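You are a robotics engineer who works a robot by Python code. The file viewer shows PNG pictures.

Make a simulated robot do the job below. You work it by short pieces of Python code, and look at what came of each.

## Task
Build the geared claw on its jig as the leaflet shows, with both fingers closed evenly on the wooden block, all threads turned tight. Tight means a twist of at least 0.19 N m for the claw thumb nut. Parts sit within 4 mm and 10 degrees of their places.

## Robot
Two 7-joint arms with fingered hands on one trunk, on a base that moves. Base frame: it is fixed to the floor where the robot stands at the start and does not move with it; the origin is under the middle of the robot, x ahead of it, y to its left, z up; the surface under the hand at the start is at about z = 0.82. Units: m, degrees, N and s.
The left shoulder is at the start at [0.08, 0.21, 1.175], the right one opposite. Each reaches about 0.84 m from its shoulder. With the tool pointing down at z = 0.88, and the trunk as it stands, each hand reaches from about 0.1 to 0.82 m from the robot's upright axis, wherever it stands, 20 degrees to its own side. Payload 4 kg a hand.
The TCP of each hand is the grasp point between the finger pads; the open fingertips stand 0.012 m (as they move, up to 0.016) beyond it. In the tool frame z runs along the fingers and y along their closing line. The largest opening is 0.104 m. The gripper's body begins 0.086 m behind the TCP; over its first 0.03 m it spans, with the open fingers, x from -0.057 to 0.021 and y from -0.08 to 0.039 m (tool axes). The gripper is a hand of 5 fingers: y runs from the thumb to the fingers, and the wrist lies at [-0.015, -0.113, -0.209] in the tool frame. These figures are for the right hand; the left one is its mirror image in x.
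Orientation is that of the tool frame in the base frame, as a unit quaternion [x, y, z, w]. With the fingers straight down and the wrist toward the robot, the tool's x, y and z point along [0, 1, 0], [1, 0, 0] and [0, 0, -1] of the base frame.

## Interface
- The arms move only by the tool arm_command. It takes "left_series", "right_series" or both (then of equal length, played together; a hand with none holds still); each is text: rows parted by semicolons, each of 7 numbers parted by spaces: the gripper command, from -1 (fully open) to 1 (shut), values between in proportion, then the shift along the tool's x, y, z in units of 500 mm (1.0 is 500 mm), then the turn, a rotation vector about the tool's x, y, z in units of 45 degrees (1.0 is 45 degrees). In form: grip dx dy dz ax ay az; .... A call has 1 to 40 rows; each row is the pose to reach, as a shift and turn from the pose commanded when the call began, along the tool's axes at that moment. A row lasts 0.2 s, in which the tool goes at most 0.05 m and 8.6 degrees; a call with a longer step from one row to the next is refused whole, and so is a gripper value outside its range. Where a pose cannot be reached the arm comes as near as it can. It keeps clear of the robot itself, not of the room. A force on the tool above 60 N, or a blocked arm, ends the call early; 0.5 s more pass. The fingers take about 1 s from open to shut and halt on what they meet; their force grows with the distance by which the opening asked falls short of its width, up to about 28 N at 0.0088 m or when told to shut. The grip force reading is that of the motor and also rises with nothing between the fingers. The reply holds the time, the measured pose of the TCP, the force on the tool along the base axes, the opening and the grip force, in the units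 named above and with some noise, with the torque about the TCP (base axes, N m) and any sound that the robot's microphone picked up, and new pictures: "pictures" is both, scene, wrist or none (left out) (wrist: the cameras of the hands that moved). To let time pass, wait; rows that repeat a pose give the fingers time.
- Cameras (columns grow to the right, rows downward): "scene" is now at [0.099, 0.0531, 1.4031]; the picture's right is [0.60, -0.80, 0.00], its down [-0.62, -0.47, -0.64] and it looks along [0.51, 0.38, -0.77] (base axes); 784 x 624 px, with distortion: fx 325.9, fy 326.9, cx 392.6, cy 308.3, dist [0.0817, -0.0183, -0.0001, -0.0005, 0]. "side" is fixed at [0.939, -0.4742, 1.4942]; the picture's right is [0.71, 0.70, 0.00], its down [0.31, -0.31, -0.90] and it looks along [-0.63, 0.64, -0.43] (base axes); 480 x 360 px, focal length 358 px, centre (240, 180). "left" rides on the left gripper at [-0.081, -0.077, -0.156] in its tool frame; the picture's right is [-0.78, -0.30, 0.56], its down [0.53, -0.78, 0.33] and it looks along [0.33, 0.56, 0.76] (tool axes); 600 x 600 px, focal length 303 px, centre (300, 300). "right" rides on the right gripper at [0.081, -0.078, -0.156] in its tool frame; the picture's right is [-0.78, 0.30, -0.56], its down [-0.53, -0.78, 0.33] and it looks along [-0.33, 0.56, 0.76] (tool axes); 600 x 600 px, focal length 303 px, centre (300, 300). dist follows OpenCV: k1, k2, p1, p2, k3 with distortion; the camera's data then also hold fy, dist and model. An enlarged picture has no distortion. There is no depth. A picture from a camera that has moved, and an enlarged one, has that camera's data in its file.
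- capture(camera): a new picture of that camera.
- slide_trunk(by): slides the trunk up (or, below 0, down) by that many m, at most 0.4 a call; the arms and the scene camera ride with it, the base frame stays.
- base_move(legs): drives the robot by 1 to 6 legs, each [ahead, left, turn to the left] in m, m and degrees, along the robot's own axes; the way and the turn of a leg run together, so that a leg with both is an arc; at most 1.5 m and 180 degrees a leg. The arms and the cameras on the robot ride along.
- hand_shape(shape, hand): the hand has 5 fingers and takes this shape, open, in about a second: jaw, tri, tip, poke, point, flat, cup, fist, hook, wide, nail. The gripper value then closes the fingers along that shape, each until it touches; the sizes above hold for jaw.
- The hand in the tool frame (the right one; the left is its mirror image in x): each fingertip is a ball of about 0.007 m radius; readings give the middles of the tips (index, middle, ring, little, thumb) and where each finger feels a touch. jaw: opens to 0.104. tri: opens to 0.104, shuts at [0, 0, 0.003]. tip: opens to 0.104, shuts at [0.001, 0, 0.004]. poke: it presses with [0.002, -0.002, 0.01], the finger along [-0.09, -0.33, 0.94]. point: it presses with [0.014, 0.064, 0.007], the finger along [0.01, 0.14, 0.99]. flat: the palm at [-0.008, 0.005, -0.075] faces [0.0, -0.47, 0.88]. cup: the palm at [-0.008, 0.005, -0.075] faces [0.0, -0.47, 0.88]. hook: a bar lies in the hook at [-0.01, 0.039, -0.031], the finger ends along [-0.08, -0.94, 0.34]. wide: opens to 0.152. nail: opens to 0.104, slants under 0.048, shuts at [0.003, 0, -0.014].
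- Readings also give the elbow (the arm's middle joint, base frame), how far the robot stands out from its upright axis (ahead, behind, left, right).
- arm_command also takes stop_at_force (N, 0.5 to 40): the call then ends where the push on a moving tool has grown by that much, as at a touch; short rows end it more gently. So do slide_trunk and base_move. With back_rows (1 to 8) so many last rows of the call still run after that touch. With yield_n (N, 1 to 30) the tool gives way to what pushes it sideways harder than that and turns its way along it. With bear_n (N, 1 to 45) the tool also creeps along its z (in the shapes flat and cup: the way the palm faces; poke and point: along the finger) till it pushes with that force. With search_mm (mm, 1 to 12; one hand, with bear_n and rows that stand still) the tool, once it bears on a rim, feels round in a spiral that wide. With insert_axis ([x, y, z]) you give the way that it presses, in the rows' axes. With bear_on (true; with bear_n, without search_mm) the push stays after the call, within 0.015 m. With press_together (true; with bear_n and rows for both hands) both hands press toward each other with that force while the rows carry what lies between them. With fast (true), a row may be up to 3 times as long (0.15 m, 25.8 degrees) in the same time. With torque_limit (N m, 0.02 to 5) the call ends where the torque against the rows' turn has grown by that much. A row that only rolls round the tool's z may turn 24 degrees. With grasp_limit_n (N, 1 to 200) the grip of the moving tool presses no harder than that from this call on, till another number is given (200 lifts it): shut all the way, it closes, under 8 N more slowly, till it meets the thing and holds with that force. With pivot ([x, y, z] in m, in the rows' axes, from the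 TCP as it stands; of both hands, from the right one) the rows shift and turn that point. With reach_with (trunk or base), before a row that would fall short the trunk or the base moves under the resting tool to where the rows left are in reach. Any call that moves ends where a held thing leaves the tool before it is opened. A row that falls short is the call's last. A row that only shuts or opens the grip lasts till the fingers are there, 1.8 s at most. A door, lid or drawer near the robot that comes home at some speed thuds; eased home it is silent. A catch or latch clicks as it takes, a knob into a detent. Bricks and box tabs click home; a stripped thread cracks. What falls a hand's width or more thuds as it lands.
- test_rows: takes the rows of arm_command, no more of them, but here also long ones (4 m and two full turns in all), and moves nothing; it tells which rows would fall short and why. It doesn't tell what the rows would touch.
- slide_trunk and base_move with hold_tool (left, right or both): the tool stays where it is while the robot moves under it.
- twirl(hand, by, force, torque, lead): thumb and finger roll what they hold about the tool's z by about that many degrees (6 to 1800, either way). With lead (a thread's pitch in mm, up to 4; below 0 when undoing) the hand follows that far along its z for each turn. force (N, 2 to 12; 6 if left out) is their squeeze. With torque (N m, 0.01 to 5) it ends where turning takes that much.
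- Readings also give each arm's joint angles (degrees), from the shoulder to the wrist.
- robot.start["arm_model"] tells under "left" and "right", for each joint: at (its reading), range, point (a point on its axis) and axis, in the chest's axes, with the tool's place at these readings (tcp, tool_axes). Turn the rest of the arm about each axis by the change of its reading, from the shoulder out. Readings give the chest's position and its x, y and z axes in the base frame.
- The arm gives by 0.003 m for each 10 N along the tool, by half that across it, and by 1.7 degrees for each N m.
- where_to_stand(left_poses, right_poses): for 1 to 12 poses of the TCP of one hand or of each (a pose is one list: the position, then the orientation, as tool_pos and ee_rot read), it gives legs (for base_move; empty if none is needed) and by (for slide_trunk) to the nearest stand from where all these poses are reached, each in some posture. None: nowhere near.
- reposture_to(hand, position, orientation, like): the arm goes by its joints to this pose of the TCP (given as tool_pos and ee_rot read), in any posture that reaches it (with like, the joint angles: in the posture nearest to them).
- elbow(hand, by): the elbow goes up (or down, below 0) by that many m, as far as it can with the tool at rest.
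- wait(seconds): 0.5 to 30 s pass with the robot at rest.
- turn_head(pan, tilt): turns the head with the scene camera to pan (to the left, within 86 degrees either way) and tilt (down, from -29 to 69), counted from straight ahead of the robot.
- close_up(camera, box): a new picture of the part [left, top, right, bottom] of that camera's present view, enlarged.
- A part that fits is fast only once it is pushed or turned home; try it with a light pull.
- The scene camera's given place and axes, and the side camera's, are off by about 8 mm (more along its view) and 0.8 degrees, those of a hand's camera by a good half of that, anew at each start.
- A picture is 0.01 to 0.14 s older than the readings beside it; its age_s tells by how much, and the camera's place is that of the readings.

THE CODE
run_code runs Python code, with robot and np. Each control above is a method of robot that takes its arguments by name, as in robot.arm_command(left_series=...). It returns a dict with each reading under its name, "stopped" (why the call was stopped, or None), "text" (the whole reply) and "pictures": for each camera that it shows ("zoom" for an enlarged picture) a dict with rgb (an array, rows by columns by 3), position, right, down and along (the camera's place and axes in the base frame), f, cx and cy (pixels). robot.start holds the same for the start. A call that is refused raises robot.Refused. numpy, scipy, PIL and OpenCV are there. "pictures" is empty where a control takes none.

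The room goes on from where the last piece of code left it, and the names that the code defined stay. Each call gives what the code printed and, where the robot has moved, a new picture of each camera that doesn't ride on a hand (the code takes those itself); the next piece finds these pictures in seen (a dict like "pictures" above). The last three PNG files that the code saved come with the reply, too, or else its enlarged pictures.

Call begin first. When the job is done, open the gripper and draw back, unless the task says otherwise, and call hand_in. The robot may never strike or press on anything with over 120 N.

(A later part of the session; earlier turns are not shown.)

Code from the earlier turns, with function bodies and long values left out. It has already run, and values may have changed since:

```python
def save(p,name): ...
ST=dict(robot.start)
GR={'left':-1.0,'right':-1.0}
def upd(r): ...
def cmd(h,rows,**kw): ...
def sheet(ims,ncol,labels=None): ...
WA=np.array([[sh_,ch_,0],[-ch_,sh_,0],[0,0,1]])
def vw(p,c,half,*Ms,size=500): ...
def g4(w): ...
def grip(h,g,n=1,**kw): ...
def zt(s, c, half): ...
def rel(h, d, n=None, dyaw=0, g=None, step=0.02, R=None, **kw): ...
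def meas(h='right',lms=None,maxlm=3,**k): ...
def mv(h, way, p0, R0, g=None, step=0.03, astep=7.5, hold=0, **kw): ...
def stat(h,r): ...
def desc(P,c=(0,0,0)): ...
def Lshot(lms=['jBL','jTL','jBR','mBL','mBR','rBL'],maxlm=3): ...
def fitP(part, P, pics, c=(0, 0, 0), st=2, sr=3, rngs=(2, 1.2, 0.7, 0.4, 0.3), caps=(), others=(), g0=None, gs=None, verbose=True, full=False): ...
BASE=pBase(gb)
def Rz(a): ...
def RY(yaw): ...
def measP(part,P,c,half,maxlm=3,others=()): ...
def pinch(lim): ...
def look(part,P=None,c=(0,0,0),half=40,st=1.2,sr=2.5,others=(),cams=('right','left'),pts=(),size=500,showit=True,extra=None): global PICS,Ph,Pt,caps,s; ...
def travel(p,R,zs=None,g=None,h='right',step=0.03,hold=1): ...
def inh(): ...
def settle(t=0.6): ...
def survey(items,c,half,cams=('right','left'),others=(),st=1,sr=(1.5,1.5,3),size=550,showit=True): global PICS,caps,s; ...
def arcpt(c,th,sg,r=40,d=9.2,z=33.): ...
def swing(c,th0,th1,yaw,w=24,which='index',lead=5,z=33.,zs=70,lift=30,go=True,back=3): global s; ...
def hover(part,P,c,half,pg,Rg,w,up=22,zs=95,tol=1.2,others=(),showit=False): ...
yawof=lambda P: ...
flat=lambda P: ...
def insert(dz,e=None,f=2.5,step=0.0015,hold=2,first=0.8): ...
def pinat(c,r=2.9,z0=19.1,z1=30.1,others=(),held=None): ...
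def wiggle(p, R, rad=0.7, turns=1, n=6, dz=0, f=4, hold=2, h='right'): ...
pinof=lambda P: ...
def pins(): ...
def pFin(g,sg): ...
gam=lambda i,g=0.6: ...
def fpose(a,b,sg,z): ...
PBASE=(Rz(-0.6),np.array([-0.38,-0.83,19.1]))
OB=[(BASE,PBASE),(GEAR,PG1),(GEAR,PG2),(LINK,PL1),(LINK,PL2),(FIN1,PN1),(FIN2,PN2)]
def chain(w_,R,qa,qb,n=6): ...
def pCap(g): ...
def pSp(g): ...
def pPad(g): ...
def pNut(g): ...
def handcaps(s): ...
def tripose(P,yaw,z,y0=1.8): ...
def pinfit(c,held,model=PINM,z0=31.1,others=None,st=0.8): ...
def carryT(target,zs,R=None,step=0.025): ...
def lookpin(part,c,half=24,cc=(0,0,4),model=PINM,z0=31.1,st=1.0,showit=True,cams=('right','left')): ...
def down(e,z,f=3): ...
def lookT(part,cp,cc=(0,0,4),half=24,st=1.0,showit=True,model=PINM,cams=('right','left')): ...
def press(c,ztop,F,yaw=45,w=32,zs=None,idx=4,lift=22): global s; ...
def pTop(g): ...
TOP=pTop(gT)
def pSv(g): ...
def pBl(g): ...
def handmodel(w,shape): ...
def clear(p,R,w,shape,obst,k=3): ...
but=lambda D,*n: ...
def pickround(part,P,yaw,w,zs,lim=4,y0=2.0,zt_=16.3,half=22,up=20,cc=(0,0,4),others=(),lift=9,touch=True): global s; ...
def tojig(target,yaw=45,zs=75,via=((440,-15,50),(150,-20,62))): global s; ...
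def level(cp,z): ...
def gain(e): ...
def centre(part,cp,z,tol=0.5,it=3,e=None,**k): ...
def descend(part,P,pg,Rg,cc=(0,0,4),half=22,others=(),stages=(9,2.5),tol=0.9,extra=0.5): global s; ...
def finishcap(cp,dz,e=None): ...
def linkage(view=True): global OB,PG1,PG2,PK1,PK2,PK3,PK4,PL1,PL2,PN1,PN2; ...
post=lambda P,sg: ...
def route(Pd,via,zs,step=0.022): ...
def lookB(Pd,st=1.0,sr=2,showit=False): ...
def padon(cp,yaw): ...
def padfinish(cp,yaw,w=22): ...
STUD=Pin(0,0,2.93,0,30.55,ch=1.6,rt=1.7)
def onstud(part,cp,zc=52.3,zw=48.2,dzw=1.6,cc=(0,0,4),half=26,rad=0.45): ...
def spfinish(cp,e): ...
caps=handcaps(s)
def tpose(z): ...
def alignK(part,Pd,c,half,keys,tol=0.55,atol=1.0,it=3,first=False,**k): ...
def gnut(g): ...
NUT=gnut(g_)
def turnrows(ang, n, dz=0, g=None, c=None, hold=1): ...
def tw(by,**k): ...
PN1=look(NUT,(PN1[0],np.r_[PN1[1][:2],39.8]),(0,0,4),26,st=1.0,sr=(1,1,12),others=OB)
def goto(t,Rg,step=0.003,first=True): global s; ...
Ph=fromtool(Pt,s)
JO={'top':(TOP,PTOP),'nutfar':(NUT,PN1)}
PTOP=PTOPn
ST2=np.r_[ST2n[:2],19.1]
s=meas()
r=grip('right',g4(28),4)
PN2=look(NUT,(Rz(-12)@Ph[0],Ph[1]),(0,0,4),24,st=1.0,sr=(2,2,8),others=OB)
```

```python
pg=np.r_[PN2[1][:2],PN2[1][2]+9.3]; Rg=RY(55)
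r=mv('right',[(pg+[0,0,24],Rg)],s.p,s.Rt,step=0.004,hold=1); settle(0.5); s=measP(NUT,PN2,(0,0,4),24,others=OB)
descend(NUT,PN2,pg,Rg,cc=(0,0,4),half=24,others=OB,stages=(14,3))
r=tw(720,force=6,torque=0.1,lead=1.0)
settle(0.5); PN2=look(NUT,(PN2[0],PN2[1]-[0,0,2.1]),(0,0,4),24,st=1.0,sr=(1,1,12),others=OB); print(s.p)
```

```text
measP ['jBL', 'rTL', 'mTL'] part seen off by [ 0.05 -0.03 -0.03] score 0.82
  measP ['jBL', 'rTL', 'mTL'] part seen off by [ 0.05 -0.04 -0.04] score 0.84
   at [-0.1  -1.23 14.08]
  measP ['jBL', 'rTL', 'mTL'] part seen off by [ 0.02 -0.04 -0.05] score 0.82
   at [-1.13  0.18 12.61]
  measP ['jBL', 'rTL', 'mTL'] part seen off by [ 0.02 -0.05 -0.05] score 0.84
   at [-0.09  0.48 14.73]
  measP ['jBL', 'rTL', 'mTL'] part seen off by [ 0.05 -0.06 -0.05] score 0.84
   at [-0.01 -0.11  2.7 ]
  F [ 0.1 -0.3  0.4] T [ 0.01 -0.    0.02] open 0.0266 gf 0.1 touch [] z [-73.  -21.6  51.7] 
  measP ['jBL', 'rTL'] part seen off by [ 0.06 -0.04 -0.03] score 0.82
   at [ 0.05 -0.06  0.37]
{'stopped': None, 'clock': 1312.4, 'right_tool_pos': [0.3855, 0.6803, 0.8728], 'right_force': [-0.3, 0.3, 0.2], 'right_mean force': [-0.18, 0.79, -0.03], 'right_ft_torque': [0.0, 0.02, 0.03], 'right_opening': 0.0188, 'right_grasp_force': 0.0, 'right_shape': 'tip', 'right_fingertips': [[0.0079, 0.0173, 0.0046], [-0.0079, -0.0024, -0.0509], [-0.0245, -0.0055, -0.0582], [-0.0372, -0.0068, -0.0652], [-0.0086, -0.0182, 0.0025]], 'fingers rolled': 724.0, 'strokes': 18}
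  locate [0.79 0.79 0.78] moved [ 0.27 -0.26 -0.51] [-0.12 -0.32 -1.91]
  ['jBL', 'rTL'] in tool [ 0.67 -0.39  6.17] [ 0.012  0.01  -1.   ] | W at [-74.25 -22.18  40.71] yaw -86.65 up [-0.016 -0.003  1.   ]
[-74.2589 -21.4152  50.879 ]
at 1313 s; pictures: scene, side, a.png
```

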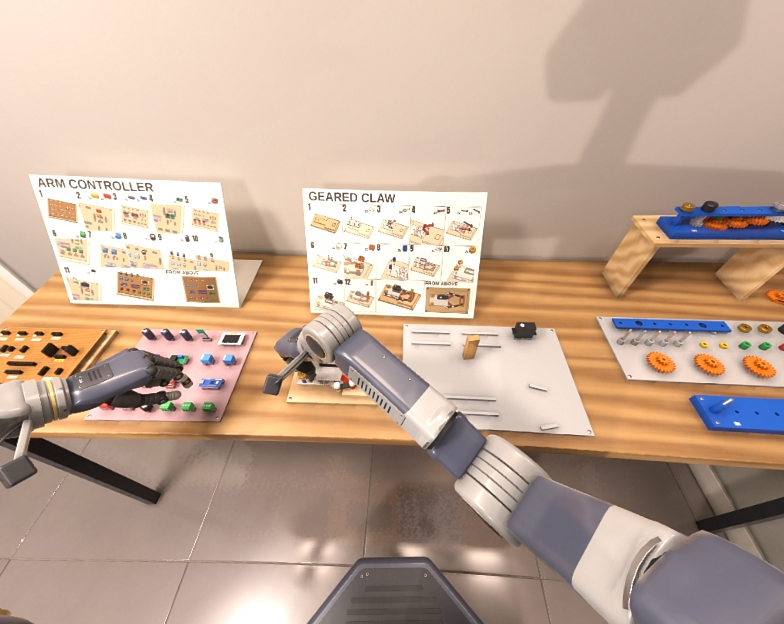

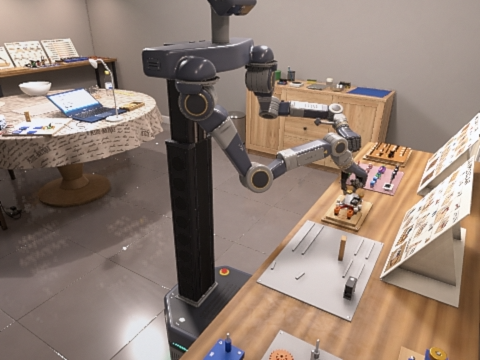

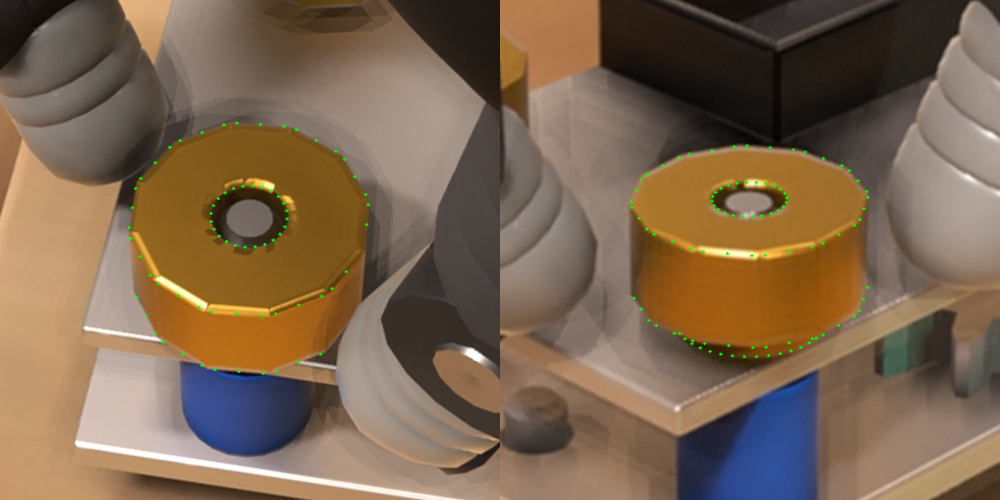

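```python
r=rel('right',[0,0,-0.7],n=1,hold=2)
r=tw(480,force=6,torque=0.1,lead=1.0); print(r['text'])
settle(0.5); PN2=look(NUT,(PN2[0],np.r_[PN2[1][:2],39.6]),(0,0,4),24,st=1.0,sr=(1,1,12),others=OB); print(s.p,s.yaw)
```

```text
{'stopped': None, 'clock': 1359.6, 'right_tool_pos': [0.3885, 0.6831, 0.8706], 'right_force': [-1.2, -1.8, 6.2], 'right_mean force': [-0.56, -1.35, 3.75], 'right_ft_torque': [-0.01, -0.11, -0.01], 'right_opening': 0.0241, 'right_grasp_force': 0.0, 'right_shape': 'tip', 'right_fingertips': [[0.0013, 0.0175, 0.0044], [-0.0078, -0.0045, -0.0472], [-0.0254, -0.0069, -0.0548], [-0.0356, -0.008, -0.0617], [0.0004, -0.0207, 0.0026]], 'fingers rolled': 480.0, 'strokes': 12}
clock: 1359.6
left_tool_pos: [0.2736, 0.8482, 0.9272]
left_ee_rot: [0.851, 0.479, 0.105, 0.189]
left_force: [0.2, -0.3, 0.4]
left_mean force: [-0.13, -0.09, -0.19]
left_ft_torque: [-0.05, -0.01, 0.01]
left_opening: 0.011
left_grasp_force: 0.0
left_shape: tip
left_fingertips: [[-0.0003, 0.0117, 0.0042], [0.0081, -0.0042, -0.0471], [0.0247, -0.0071, -0.0547], [0.0368, -0.0085, -0.0618], [-0.0002, -0.0126, 0.0033]]
left_joint angles: [-80.4, -54.2, 92.8, 80.5, 115.4, -68.0, -81.6]
left_elbow: [-0.1353, 0.798, 1.0741]
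right_tool_pos: [0.3885, 0.6831, 0.8706]
right_ee_rot: [0.71, 0.704, 0.006, 0.001]
right_force: [-1.2, -1.8, 6.2]
right_mean force: [-0.56, -1.35, 3.75]
right_ft_torque: [-0.01, -0.11, -0.01]
right_opening: 0.0241
right_grasp_force: 0.0
right_shape: tip
right_fingertips: [[0.0013, 0.0175, 0.0044], [-0.0078, -0.0045, -0.0472], [-0.0254, -0.0069, -0.0548], [-0.0356, -0.008, -0.0617], [0.0004, -0.0207, 0.0026]]
right_joint angles: [-48.5, 48.4, -14.3, 47.0, -25.6, -84.6, 76.5]
right_elbow: [0.2029, 0.3766, 1.0369]
trunk travel left (down, up): [-0.626, 0.214]
robot x, y, heading: [-0.0253, 0.367, 16.5]
stands out: [0.537, 0.27, 0.59, 0.299]
chest position: [-0.027, 0.3681, 1.2517]
chest axes: [[0.9587, 0.2843, -0.0013], [-0.2843, 0.9587, -0.0018], [0.0007, 0.0021, 1.0]]
head pan, tilt: [0.0, 48.0]
fingers rolled: 480.0
strokes: 12
  locate [0.74 0.73 0.73] moved [-0.82  0.04 -0.08] [-0.05  0.44  6.73]
  ['jBL', 'jTL', 'jBR'] in tool [-0.44 -3.93  5.51] [ 0.012  0.003 -1.   ] | W at [-75.1  -22.14  39.52] yaw -79.91 up [-0.008 -0.004  1.   ]
[-74.5963 -18.2881  49.0691] -14.000218001048118
at 1361 s; pictures: scene, side, a.png
```

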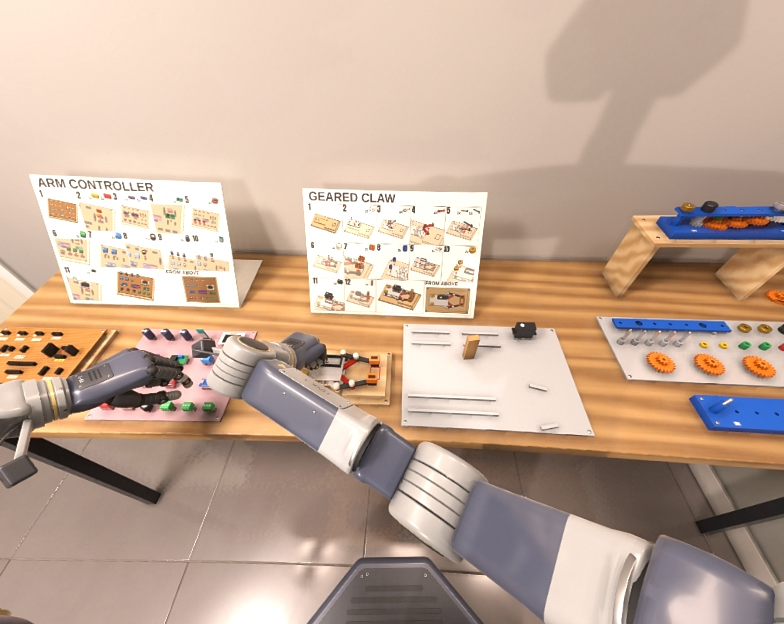

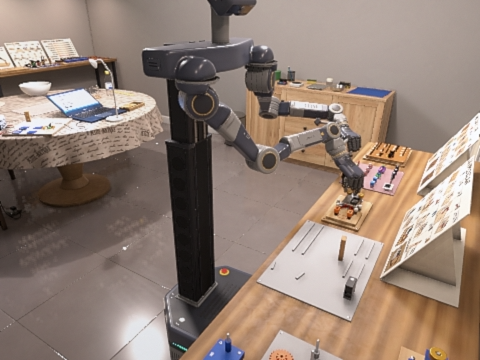

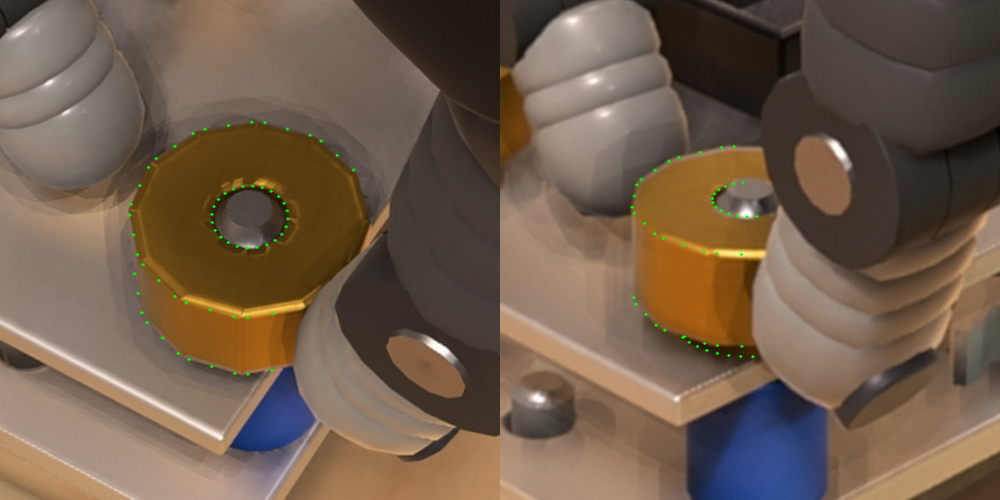

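```python
r=rel('right',[0,-1.0,4],n=3,hold=1); stat('right',r)
r=rel('right',[0,0,36],step=0.006,hold=1); stat('right',r)
travel(np.r_[-74,-10,95],RY(45)); 
r=upd(robot.hand_shape(shape='tri',hand='right')); GR['right']=-1
r=grip('right',g4(26),4); settle(0.5)
```

```text
F [-0.5 -0.3 -0.1] T [-0.01 -0.01  0.05] open 0.0271 gf 0.0 touch [] z [-75.5 -18.6  52.4] 
  F [ 0.1  0.2 -0.1] T [-0.01  0.01 -0.01] open 0.0271 gf 0.0 touch [] z [-75.8 -18.7  88.7] 
right t=1365 W [-72.4  -8.2  96.5] yaw 45.0 z [ 0.     0.004 -1.   ] F [-0.9  0.   0.7] T [-0.02 -0.01  0.  ] open 0.0271 gf 0.1 | stop: None
at 1369 s; pictures: scene, side
```

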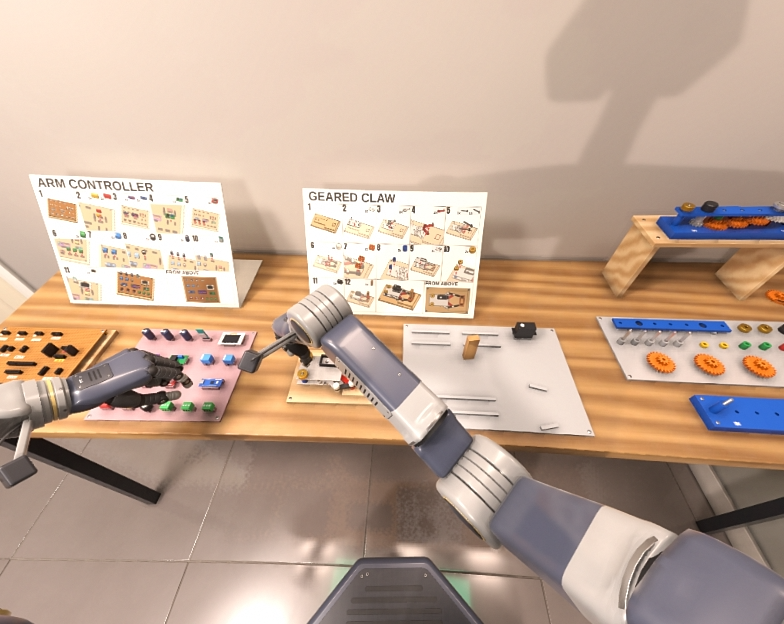

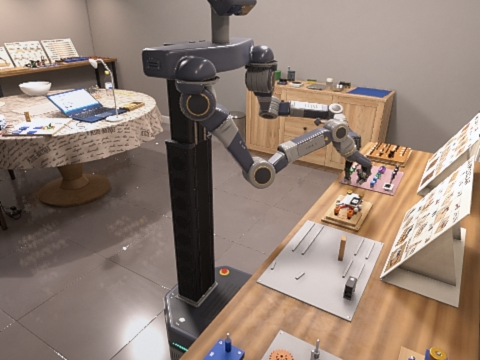

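```python
PU1,PU2=PN1,PN2; PN1,PN2=OB[5][1],OB[6][1]
OB=OB[:16]
PU1,PU2,PTOP,PBASE=survey([(NUT,PU1,(0,0,4)),(NUT,PU2,(0,0,4)),(TOP,PTOP,(-40,0,2)),(BASE,PBASE,(-40,0,0))],(-50,0,34),58,others=OB[1:15],st=(0.8,0.8,0.4),sr=(0.5,0.5,2),size=750)
OB[0]=(BASE,PBASE); OB[15]=(TOP,PTOP); OB+=[(NUT,PU1),(NUT,PU2)]
print(desc(PTOP,(-32,15,0)),desc(PBASE,(-32,15,0)))
```

```text
locate [0.76 0.75 0.74] moved [ 0.06  0.08 -0.14] [ 0.19 -0.07  0.35]
    at [-73.63  22.14  39.48] yaw -108.27 up [-0.016 -0.007  1.   ]
  locate [0.73 0.72 0.72] moved [ 0.39  0.3  -0.23] [ 0.08 -0.11  0.33]
    at [-74.71 -21.84  39.29] yaw -79.58 up [-0.01  -0.005  1.   ]
  locate [0.52 0.52 0.52] moved [-0.03  0.15 -0.  ] [ 0.58 -0.09  0.34]
    at [-0.8  -1.45 33.89] yaw -1.67 up [-0.002 -0.012  1.   ]
  locate [0.7  0.69 0.68] moved [ 0.4  -0.23  0.01] [-0.16 -0.31 -1.02]
    at [ 0.01 -1.77 19.33] yaw -1.62 up [-0.005  0.003  1.   ]
at [-32.35  14.48  34.02] yaw -1.67 up [-0.002 -0.012  1.   ] at [-31.55  14.13  19.12] yaw -1.62 up [-0.005  0.003  1.   ]
at 1369 s; pictures: a.png
```

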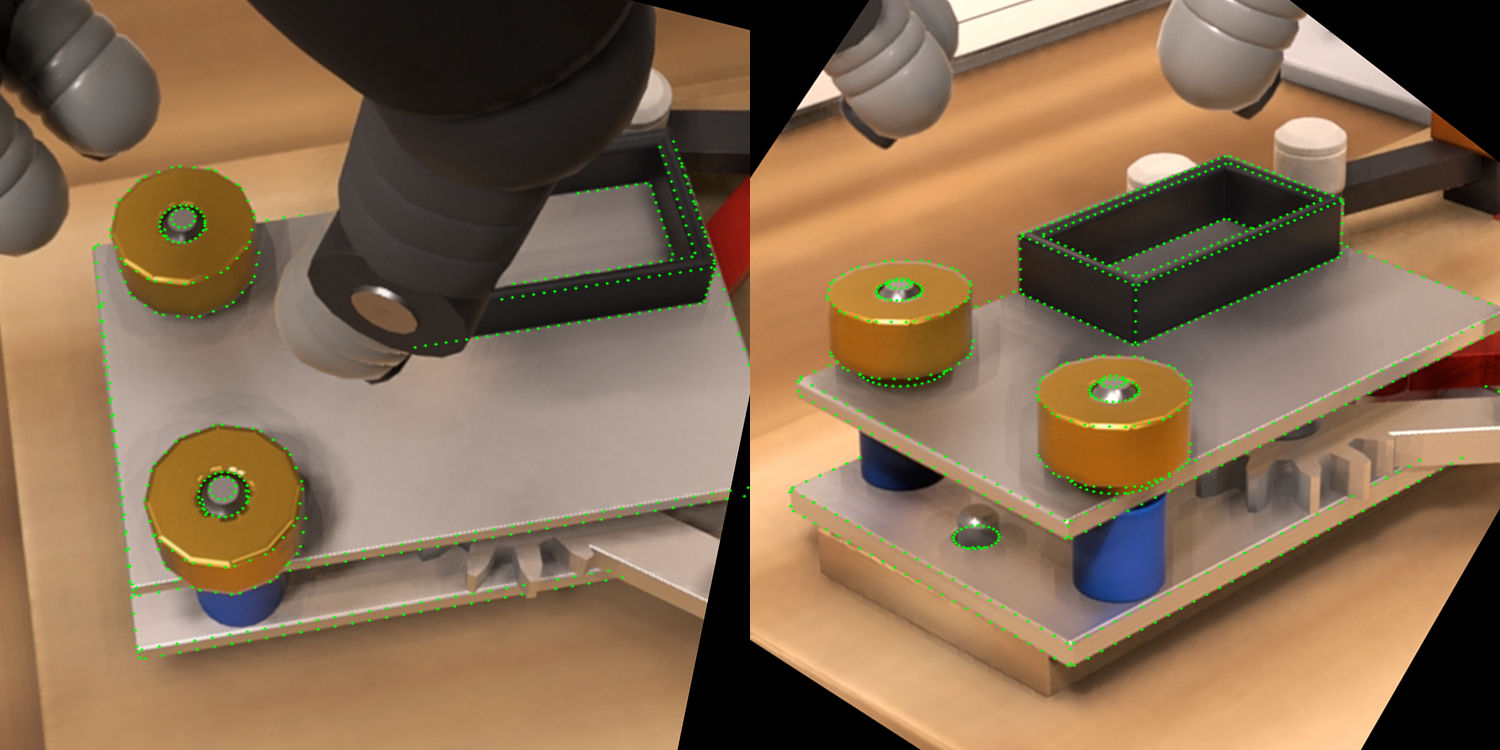

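```python
JO={'top':(TOP,PTOP),'nutfar':(NUT,PU1)}
for yaw in (90,80,70,60,50,40): print(yaw,clear(np.r_[PU2[1][:2],49.5],RY(yaw),14,'tri',JO),clear(np.r_[PU2[1][:2],49.5],RY(yaw),23,'tri',JO))
pg,Rg=tripose(PU2,75,49.9,0.3)
r=mv('right',[(pg+[0,0,28],Rg)],s.p,s.Rt,g=g4(24),step=0.006,hold=1); settle(0.5); s=measP(NUT,PU2,(0,0,4),24,others=OB[:16])
descend(NUT,PU2,pg,Rg,cc=(0,0,4),half=24,others=OB[:16],stages=(14,3),extra=0)
def TZ(n=6,h='right'):
    T=[];F=[]
    for i in range(n):
        r=cmd(h,[[GR[h],0,0,0,0,0,0]]); T.append(np.array(r[h+'_ft_torque'])@WA); F.append(np.array(r[h+'_force'])@WA)
    return np.mean(T,0),np.mean(F,0)
print(TZ(8))
pinch(16); print(TZ(8))
PU2=look(NUT,PU2,(0,0,4),24,st=0.7,sr=(0.5,0.5,5),others=OB[:16])
```

```text
90 [('top', 0.3), ('nutfar', 16.7)] [('top', 0.3), ('nutfar', 16.7)]
80 [('top', 0.4), ('nutfar', 18.2)] [('top', 0.4), ('nutfar', 18.9)]
70 [('top', 0.1), ('nutfar', 14.0)] [('top', 0.4), ('nutfar', 13.9)]
60 [('top', 0.1), ('nutfar', 9.6)] [('top', 0.1), ('nutfar', 8.9)]
50 [('top', 0.1), ('nutfar', 6.0)] [('top', 0.0), ('nutfar', 4.7)]
40 [('top', 0.1), ('nutfar', 3.4)] [('top', 0.0), ('nutfar', 1.4)]
  measP ['jBL'] part seen off by [-0.06 -0.05 -0.02] score 0.88
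  measP ['jBL'] part seen off by [-0.02 -0.1  -0.1 ] score 0.87
   at [-1.11 -0.6  13.06]
  measP ['jBL'] part seen off by [-0.11 -0.17 -0.15] score 0.83
   at [ 0.13 -0.07 13.88]
  measP ['jBL'] part seen off by [ 0.   -0.07 -0.04] score 0.87
   at [-0.03 -0.8   3.79]
  F [0.1 0.2 0.2] T [-0.01  0.   -0.01] open 0.0248 gf 0.0 touch [] z [-73.7 -21.4  48.9] 
  measP ['jBL'] part seen off by [0.04 0.   0.07] score 0.87
   at [ 0.3  -0.13 -0.38]
(array([-0.0064,  0.0054, -0.0125]), array([-0.1599,  0.2441, -0.1375]))
  F [ 0.4 -1.1  0. ] T [-0.02  0.01  0.05] open 0.0088 gf 16.1 touch [(0, [7.4, 8.0, 3.5]), (1, [-7.5, 8.4, 3.8]), (4, [-1.1, -9.2, 1.5])] z [-74.8 -22.6  49.9] 
(array([-0.0103, -0.0052,  0.055 ]), array([ 0.0801, -1.8062,  0.05  ]))
  locate [0.7  0.68 0.68] moved [0.02 0.02 0.29] [ 0.05  0.01 -0.36]
  ['jBL'] in tool [-0.03  0.73  5.99] [ 0.005  0.005 -1.   ] | W at [-74.69 -21.81  39.59] yaw -79.94 up [-0.01  -0.006  1.   ]
at 1386 s; pictures: scene, side, a.png
```

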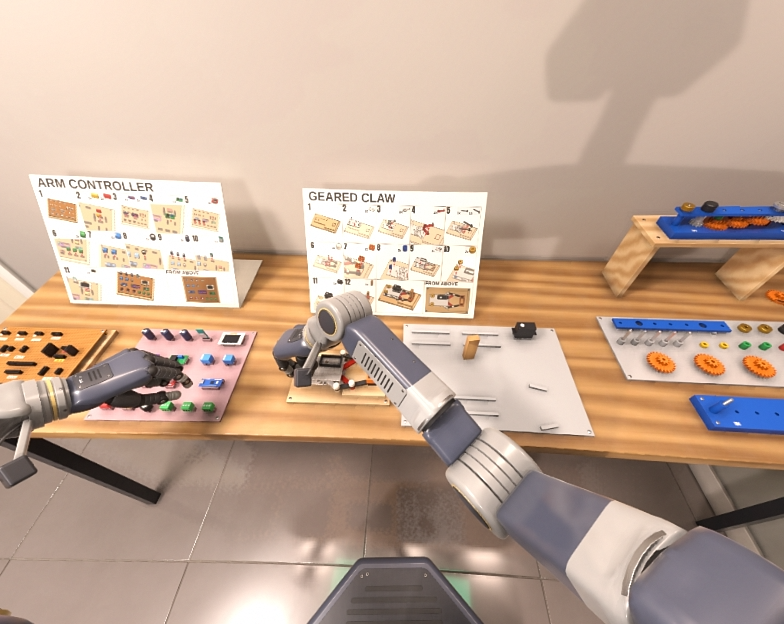

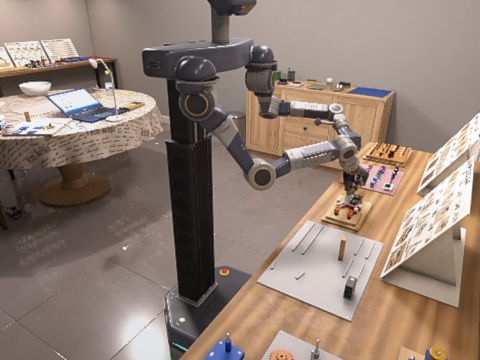

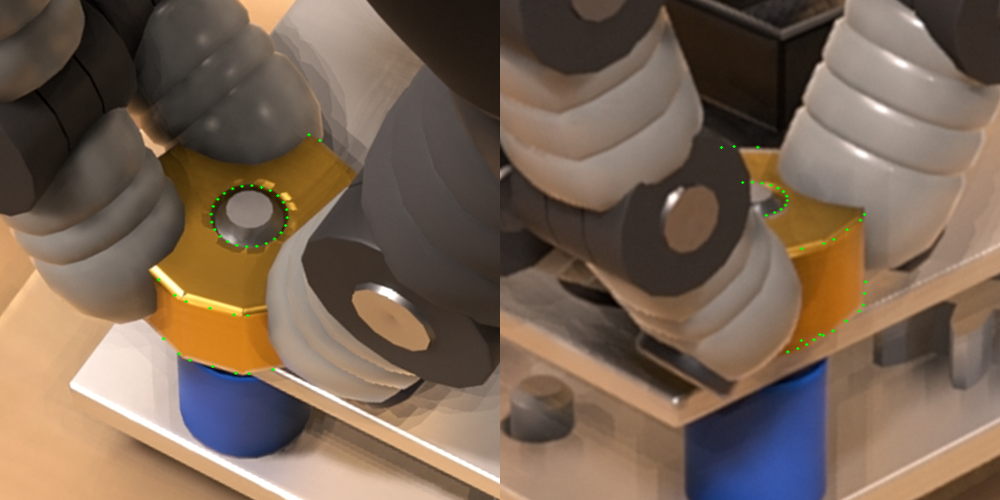

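```python
def tighten(P,target=0.28,stepa=3,nmax=10,T0=0):
    tot=0
    for i in range(nmax):
        r=cmd('right',[[GR['right'],0,0,0,0,0,stepa/45]]*3); tot+=stepa
        T,F=TZ(5); print('  turned',tot,'Tz %.3f'%(T[2]-T0),'F',F.round(1),'open',ST['right_opening'],'gf',ST['right_grasp_force'],r['stopped'] or '',*[f'{k}={v}' for k,v in r.items() if 'sound' in k or 'heard' in k])
        if T[2]-T0>=target or np.linalg.norm(F)>10: break
    return T
T=tighten(PU2,0.27,3,9)
PU2=look(NUT,PU2,(0,0,4),24,st=0.7,sr=(0.5,0.5,10),others=OB[:16]); print(s.yaw)
```

```text
turned 3 Tz 0.090 F [-0.4 -1.   0.2] open 0.0085 gf 15.8 
  turned 6 Tz 0.024 F [ 0.8 -2.4 -0.1] open 0.0088 gf 16.1 
  turned 9 Tz 0.044 F [-0.1 -3.8  0.4] open 0.0085 gf 16.3 
  turned 12 Tz 0.054 F [ 0.5 -2.9  0.9] open 0.0086 gf 16.3 
  turned 15 Tz 0.072 F [ 0.5 -5.4  2.3] open 0.0068 gf 15.8 
  turned 18 Tz 0.098 F [ 0.2 -3.8  1.3] open 0.0074 gf 15.8 
  turned 21 Tz 0.110 F [ 1.5 -2.   0.8] open 0.0062 gf 15.5 
  turned 24 Tz 0.160 F [ 0.4 -4.2  0.6] open 0.0066 gf 16.1 
  turned 27 Tz 0.016 F [-3.1 -2.7  0.6] open 0.0067 gf 16.1 
  locate [0.48 0.45 0.45] moved [-2.39  1.9  -0.61] [ 1.19 -1.18  6.33]
  ['jBL', 'rTL', 'rTR'] in tool [-0.74  3.64  7.6 ] [ 0.042  0.004 -0.999] | W at [-77.01 -19.82  38.98] yaw -73.59 up [-0.029 -0.029  0.999]
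48.153423102697346
at 1408 s; pictures: scene, side, a.png
```

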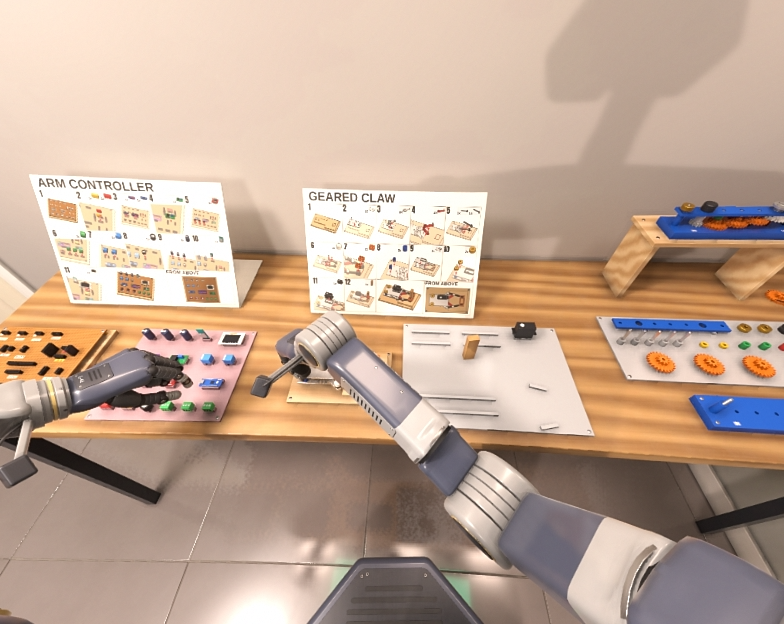

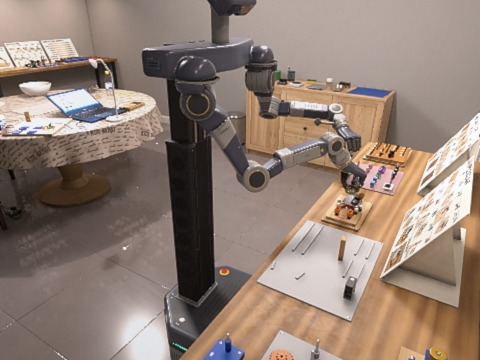

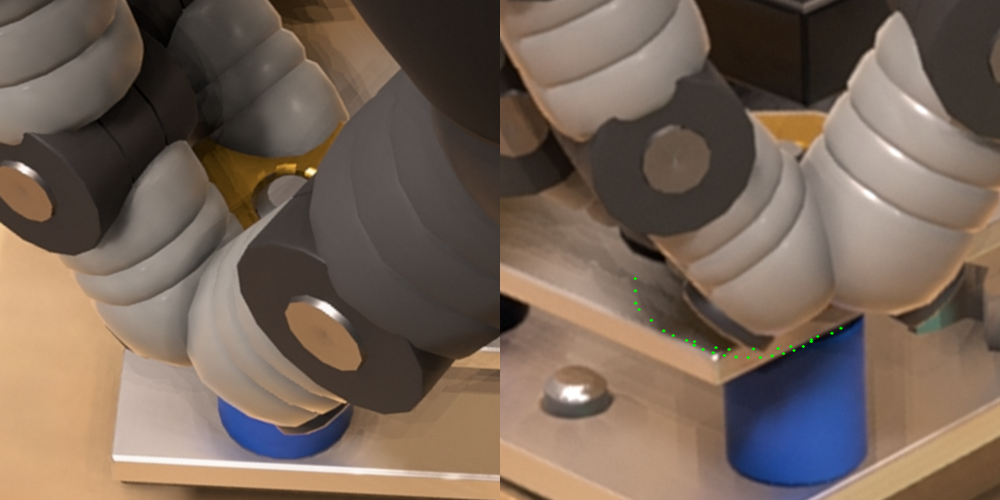

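```python
print(ST['right_fingertips'],ST.get('right_touch'))
r=grip('right',1,2,grasp_limit_n=6); stat('right',r)
for w in (10,16,24):
    r=grip('right',g4(w),3); stat('right',r)
settle(0.5); s=meas(); L=Lshot()
save(sheet([vw(zt(s,[-60,-10,34],50),[-60,-10,34],46,size=700),vw(zt(L,[-60,-10,34],50),[-60,-10,34],46,size=700)],2),'a.png'); print(s.p)
```

```text
[[0.0083, 0.0028, 0.0018], [-0.0087, 0.0098, 0.0029], [-0.0258, -0.0046, -0.0654], [-0.0367, -0.0051, -0.0706], [0.0062, -0.0057, 0.0009]] [[0.0054, 0.0041, 0.0038], [-0.0076, 0.0091, 0.0039], None, None, [0.0037, -0.0064, 0.0016]]
  F [-1.7 -3.4  1. ] T [ 0.03 -0.01 -0.04] open 0.0051 gf 7.2 touch [(0, [6.5, 3.4, 2.8]), (1, [-8.5, 10.6, 4.5]), (4, [3.6, -6.0, 2.0])] z [-75.2 -24.1  50.1] 
  F [-1.  -2.4  0.6] T [-0.02 -0.01 -0.06] open 0.0116 gf 0.0 touch [(4, [2.3, -9.5, 2.0])] z [-75.3 -22.6  50.2] 
  F [ 0.5 -0.8  0.1] T [ 0.02  0.03 -0.01] open 0.0168 gf 2.6 touch [(0, [3.8, 10.0, 2.3]), (1, [-5.7, 9.3, 3.0]), (4, [0.9, -9.2, 2.6])] z [-74.1 -21.   48.1] 
  F [0.  0.2 0. ] T [0.01 0.02 0.02] open 0.0242 gf 0.1 touch [] z [-74.1 -21.1  48.3] 
[-74.1347 -22.3028  49.7561]
at 1414 s; pictures: scene, side, a.png
```

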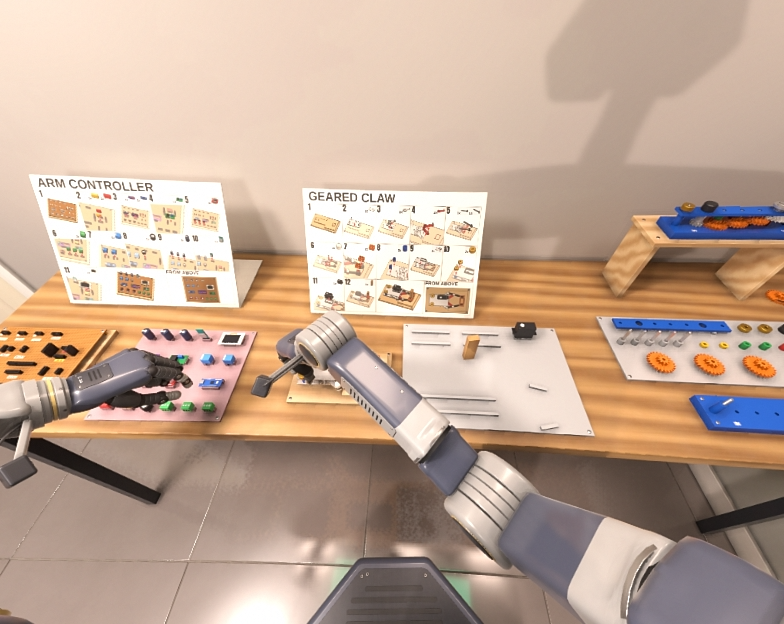

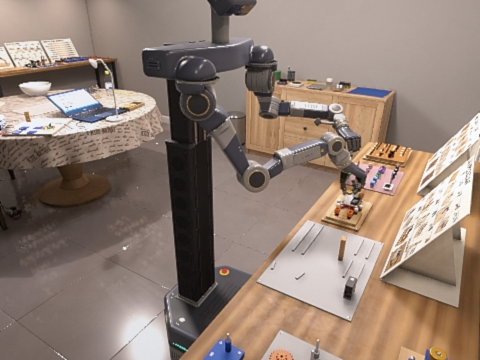

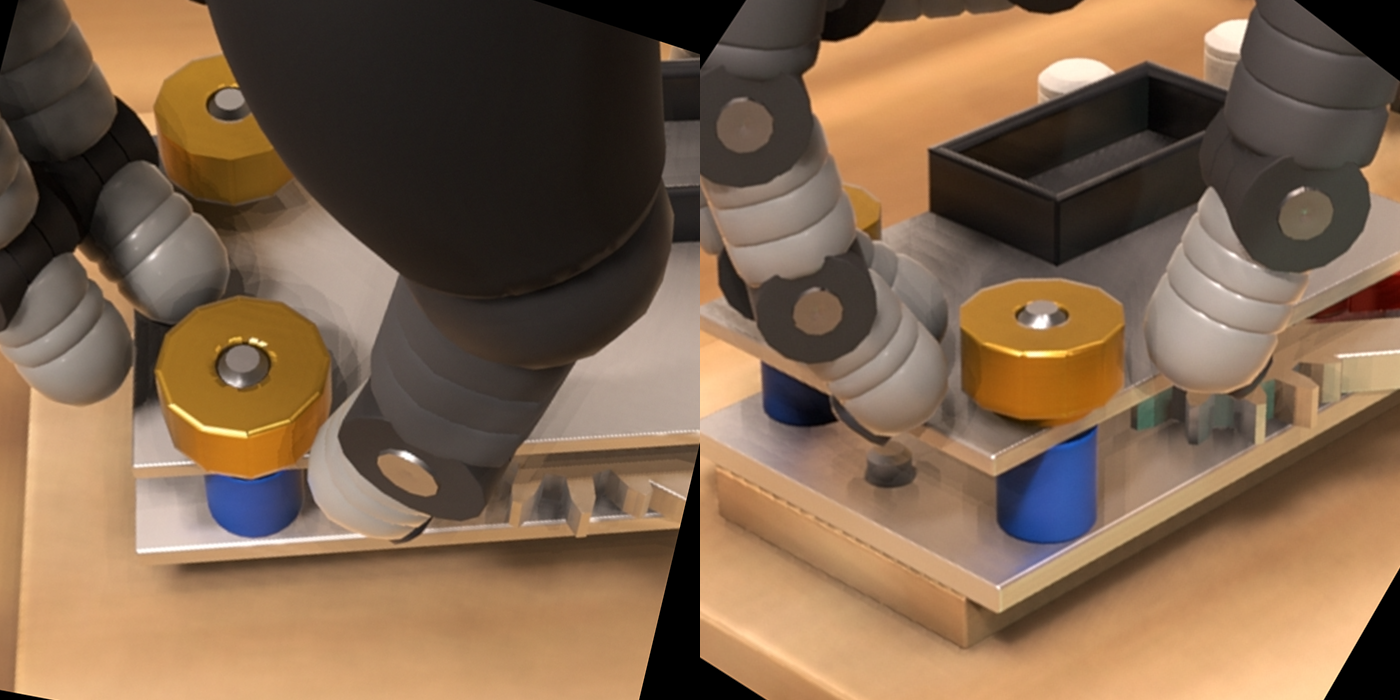

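```python
r=rel('right',[0,0,36],step=0.006,hold=1); settle(0.5)
def nutyaw(P,pics,ot):
    best=[]
    for a in range(0,30,5):
        Q=fitP(NUT,(Rz(a),P[1]),pics,(0,0,4),(0.6,0.6,0.4),(0.5,0.5,4),(1.2,0.8,0.5,0.35),caps,ot,verbose=False,full=True); best.append((Q[2],Q[0]))
    best.sort(key=lambda t:-t[0]); Q=best[0][1]; print('  nut',Q[1].round(2),'yaw mod 30: %.1f'%(np.degrees(np.arctan2(Q[0][1,0],Q[0][0,0]))%30),np.round([b[0] for b in best],2)); return Q
PU2=(Rz(-79.9),np.array([-74.7,-21.82,39.4]))
PTOP,PBASE=survey([(TOP,PTOP,(-40,0,2)),(BASE,PBASE,(-40,0,0))],(-55,0,34),50,others=OB[1:15]+[(NUT,PU1),(NUT,PU2)],st=(0.8,0.8,0.4),sr=(0.5,0.5,2),size=750)
PU1=nutyaw(PU1,PICS,[]); PU2=nutyaw(PU2,PICS,[])
```

```text
locate [0.51 0.5  0.5 ] moved [0.37 0.72 0.11] [-0.03  0.04  1.38]
    at [-0.42  0.24 33.97] yaw -0.29 up [-0.001 -0.011  1.   ]
  locate [0.68 0.68 0.68] moved [0.43 0.81 0.09] [-0.03  0.04  1.43]
    at [ 0.46  0.04 19.4 ] yaw -0.20 up [-0.005  0.003  1.   ]
  nut [-73.78  22.09  39.48] yaw mod 30: 12.3 [0.73 0.73 0.72 0.71 0.66 0.64]
  nut [-73.75 -21.84  39.34] yaw mod 30: 14.1 [0.74 0.74 0.73 0.72 0.66 0.63]
at 1417 s; pictures: scene, side, a.png
```

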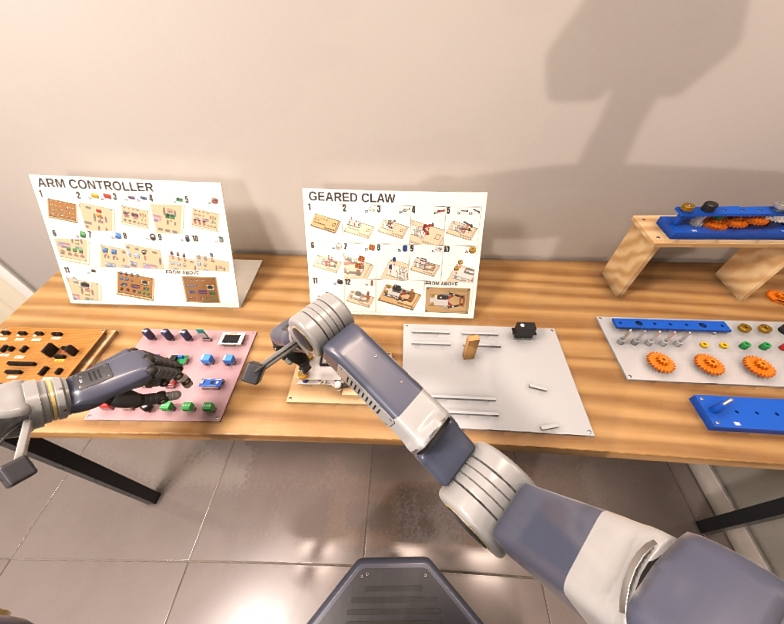

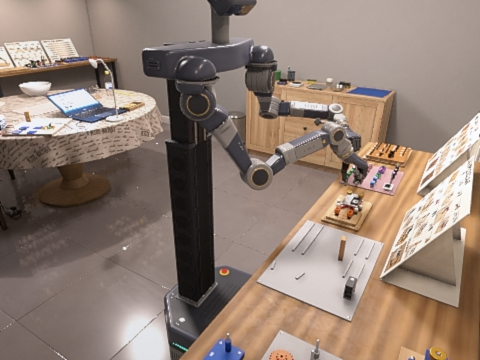

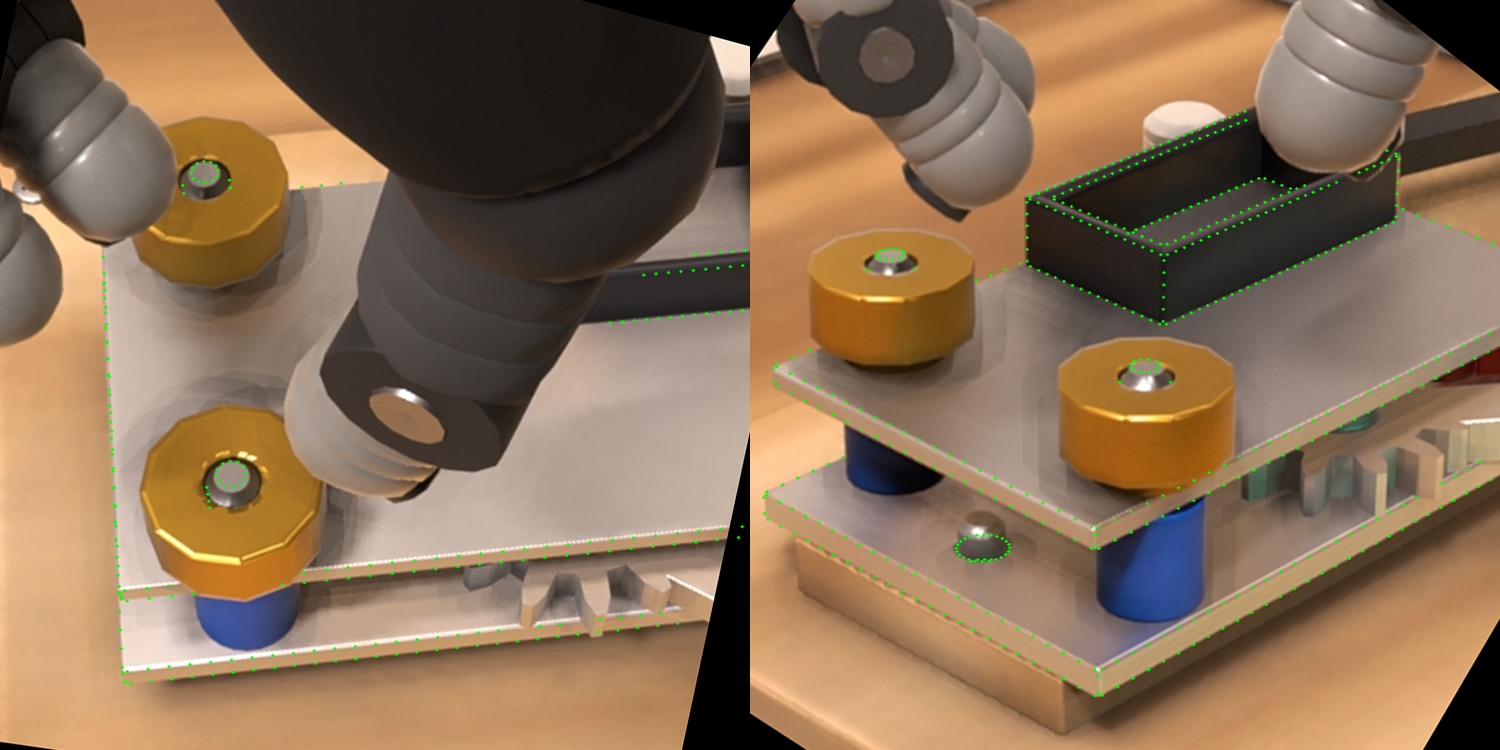

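```python
OB[0]=(BASE,PBASE); OB[15]=(TOP,PTOP); OB[16]=(NUT,PU1); OB[17]=(NUT,PU2)
r=upd(robot.hand_shape(shape='tip',hand='right')); GR['right']=-1
r=grip('right',g4(28),4)
JO={'top':(TOP,PTOP),'nutfar':(NUT,PU1)}
for yaw in (75,70,65,60,50,40,30): print(yaw,clear(np.r_[PU2[1][:2],48.7],RY(yaw),18,'tip',JO),clear(np.r_[PU2[1][:2],48.7],RY(yaw),27,'tip',JO))
pg=np.r_[PU2[1][:2],49.2]; Rg=RY(66); settle(0.5); s=meas()
r=mv('right',[(pg+[0,0,28],Rg)],s.p,s.Rt,step=0.006,hold=1); settle(0.5); s=measP(NUT,PU2,(0,0,4),24,others=OB[:16])
descend(NUT,PU2,pg,Rg,cc=(0,0,4),half=24,others=OB[:16],stages=(14,3),extra=0)
T0,F0=TZ(8); print(T0,F0)
pinch(10); print(TZ(5)); print(ST['right_fingertips'][0],ST['right_fingertips'][4])
pinch(18); print(TZ(5)); print(ST['right_fingertips'][0],ST['right_fingertips'][4])
PU2=look(NUT,PU2,(0,0,4),24,st=0.7,sr=(0.5,0.5,5),others=OB[:16])
```

```text
75 [('top', -0.5), ('nutfar', 14.5)] [('top', -0.5), ('nutfar', 15.2)]
70 [('top', -0.5), ('nutfar', 13.4)] [('top', 0.5), ('nutfar', 13.5)]
65 [('top', 0.5), ('nutfar', 12.2)] [('top', 0.5), ('nutfar', 12.0)]
60 [('top', 0.5), ('nutfar', 10.7)] [('top', 0.4), ('nutfar', 10.7)]
50 [('top', 0.0), ('nutfar', 7.6)] [('top', 0.4), ('nutfar', 7.7)]
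40 [('top', -0.8), ('nutfar', 3.9)] [('top', 0.4), ('nutfar', 4.7)]
30 [('top', -0.9), ('nutfar', 0.5)] [('top', -0.9), ('nutfar', 1.1)]
  measP ['jBL', 'rTL'] part seen off by [ 0.1   0.03 -0.01] score 0.87
  measP ['jBL'] part seen off by [ 0.01 -0.11 -0.15] score 0.87
   at [-0.05  1.05 12.13]
  measP ['jBL'] part seen off by [ 0.05 -0.07 -0.11] score 0.86
   at [-0.   -0.42 14.53]
  measP ['jBL'] part seen off by [0.22 0.13 0.09] score 0.87
   at [-0.52  0.34  3.72]
  F [-0.1 -0.6  0.9] T [0.   0.   0.01] open 0.0251 gf 0.1 touch [] z [-71.8 -22.1  48.7] 
  measP ['jBL'] part seen off by [ 0.12 -0.01 -0.03] score 0.85
   at [ 0.01 -0.31 -0.19]
[-0.0037 -0.0261 -0.0037] [-0.2247 -0.2931  0.825 ]
  F [-0.2  0.7  4.4] T [ 0.01 -0.04  0.02] open 0.0033 gf 9.8 touch [(0, [1.5, 10.0, 5.8]), (4, [0.9, -9.6, 3.1])] z [-74.4 -22.5  49.9] 
(array([-0.0338, -0.0207,  0.004 ]), array([-1.0148,  1.1696,  4.64  ]))
[0.0017, 0.0114, 0.0049] [-0.0011, -0.0122, 0.0035]
  F [-3.   1.3  2.7] T [ 0.11  0.25 -0.09] open 0.0015 gf 17.6 touch [] z [-74.9 -21.2  49.3] 
(array([ 0.1443,  0.2924, -0.128 ]), array([-3.8853,  1.0368,  3.16  ]))
[0.0007, 0.0087, 0.0055] [-0.0044, -0.0107, 0.0029]
  locate [0.72 0.71 0.71] moved [ 0.06 -0.38 -0.19] [-0.14 -0.35  0.05]
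  ['jBL'] in tool [-0.64 -1.23  5.9 ] [ 0.005  0.013 -1.   ] | W at [-73.67 -22.24  39.15] yaw 14.12 up [-0.01 -0.    1.  ]
at 1439 s; pictures: scene, side, a.png
```

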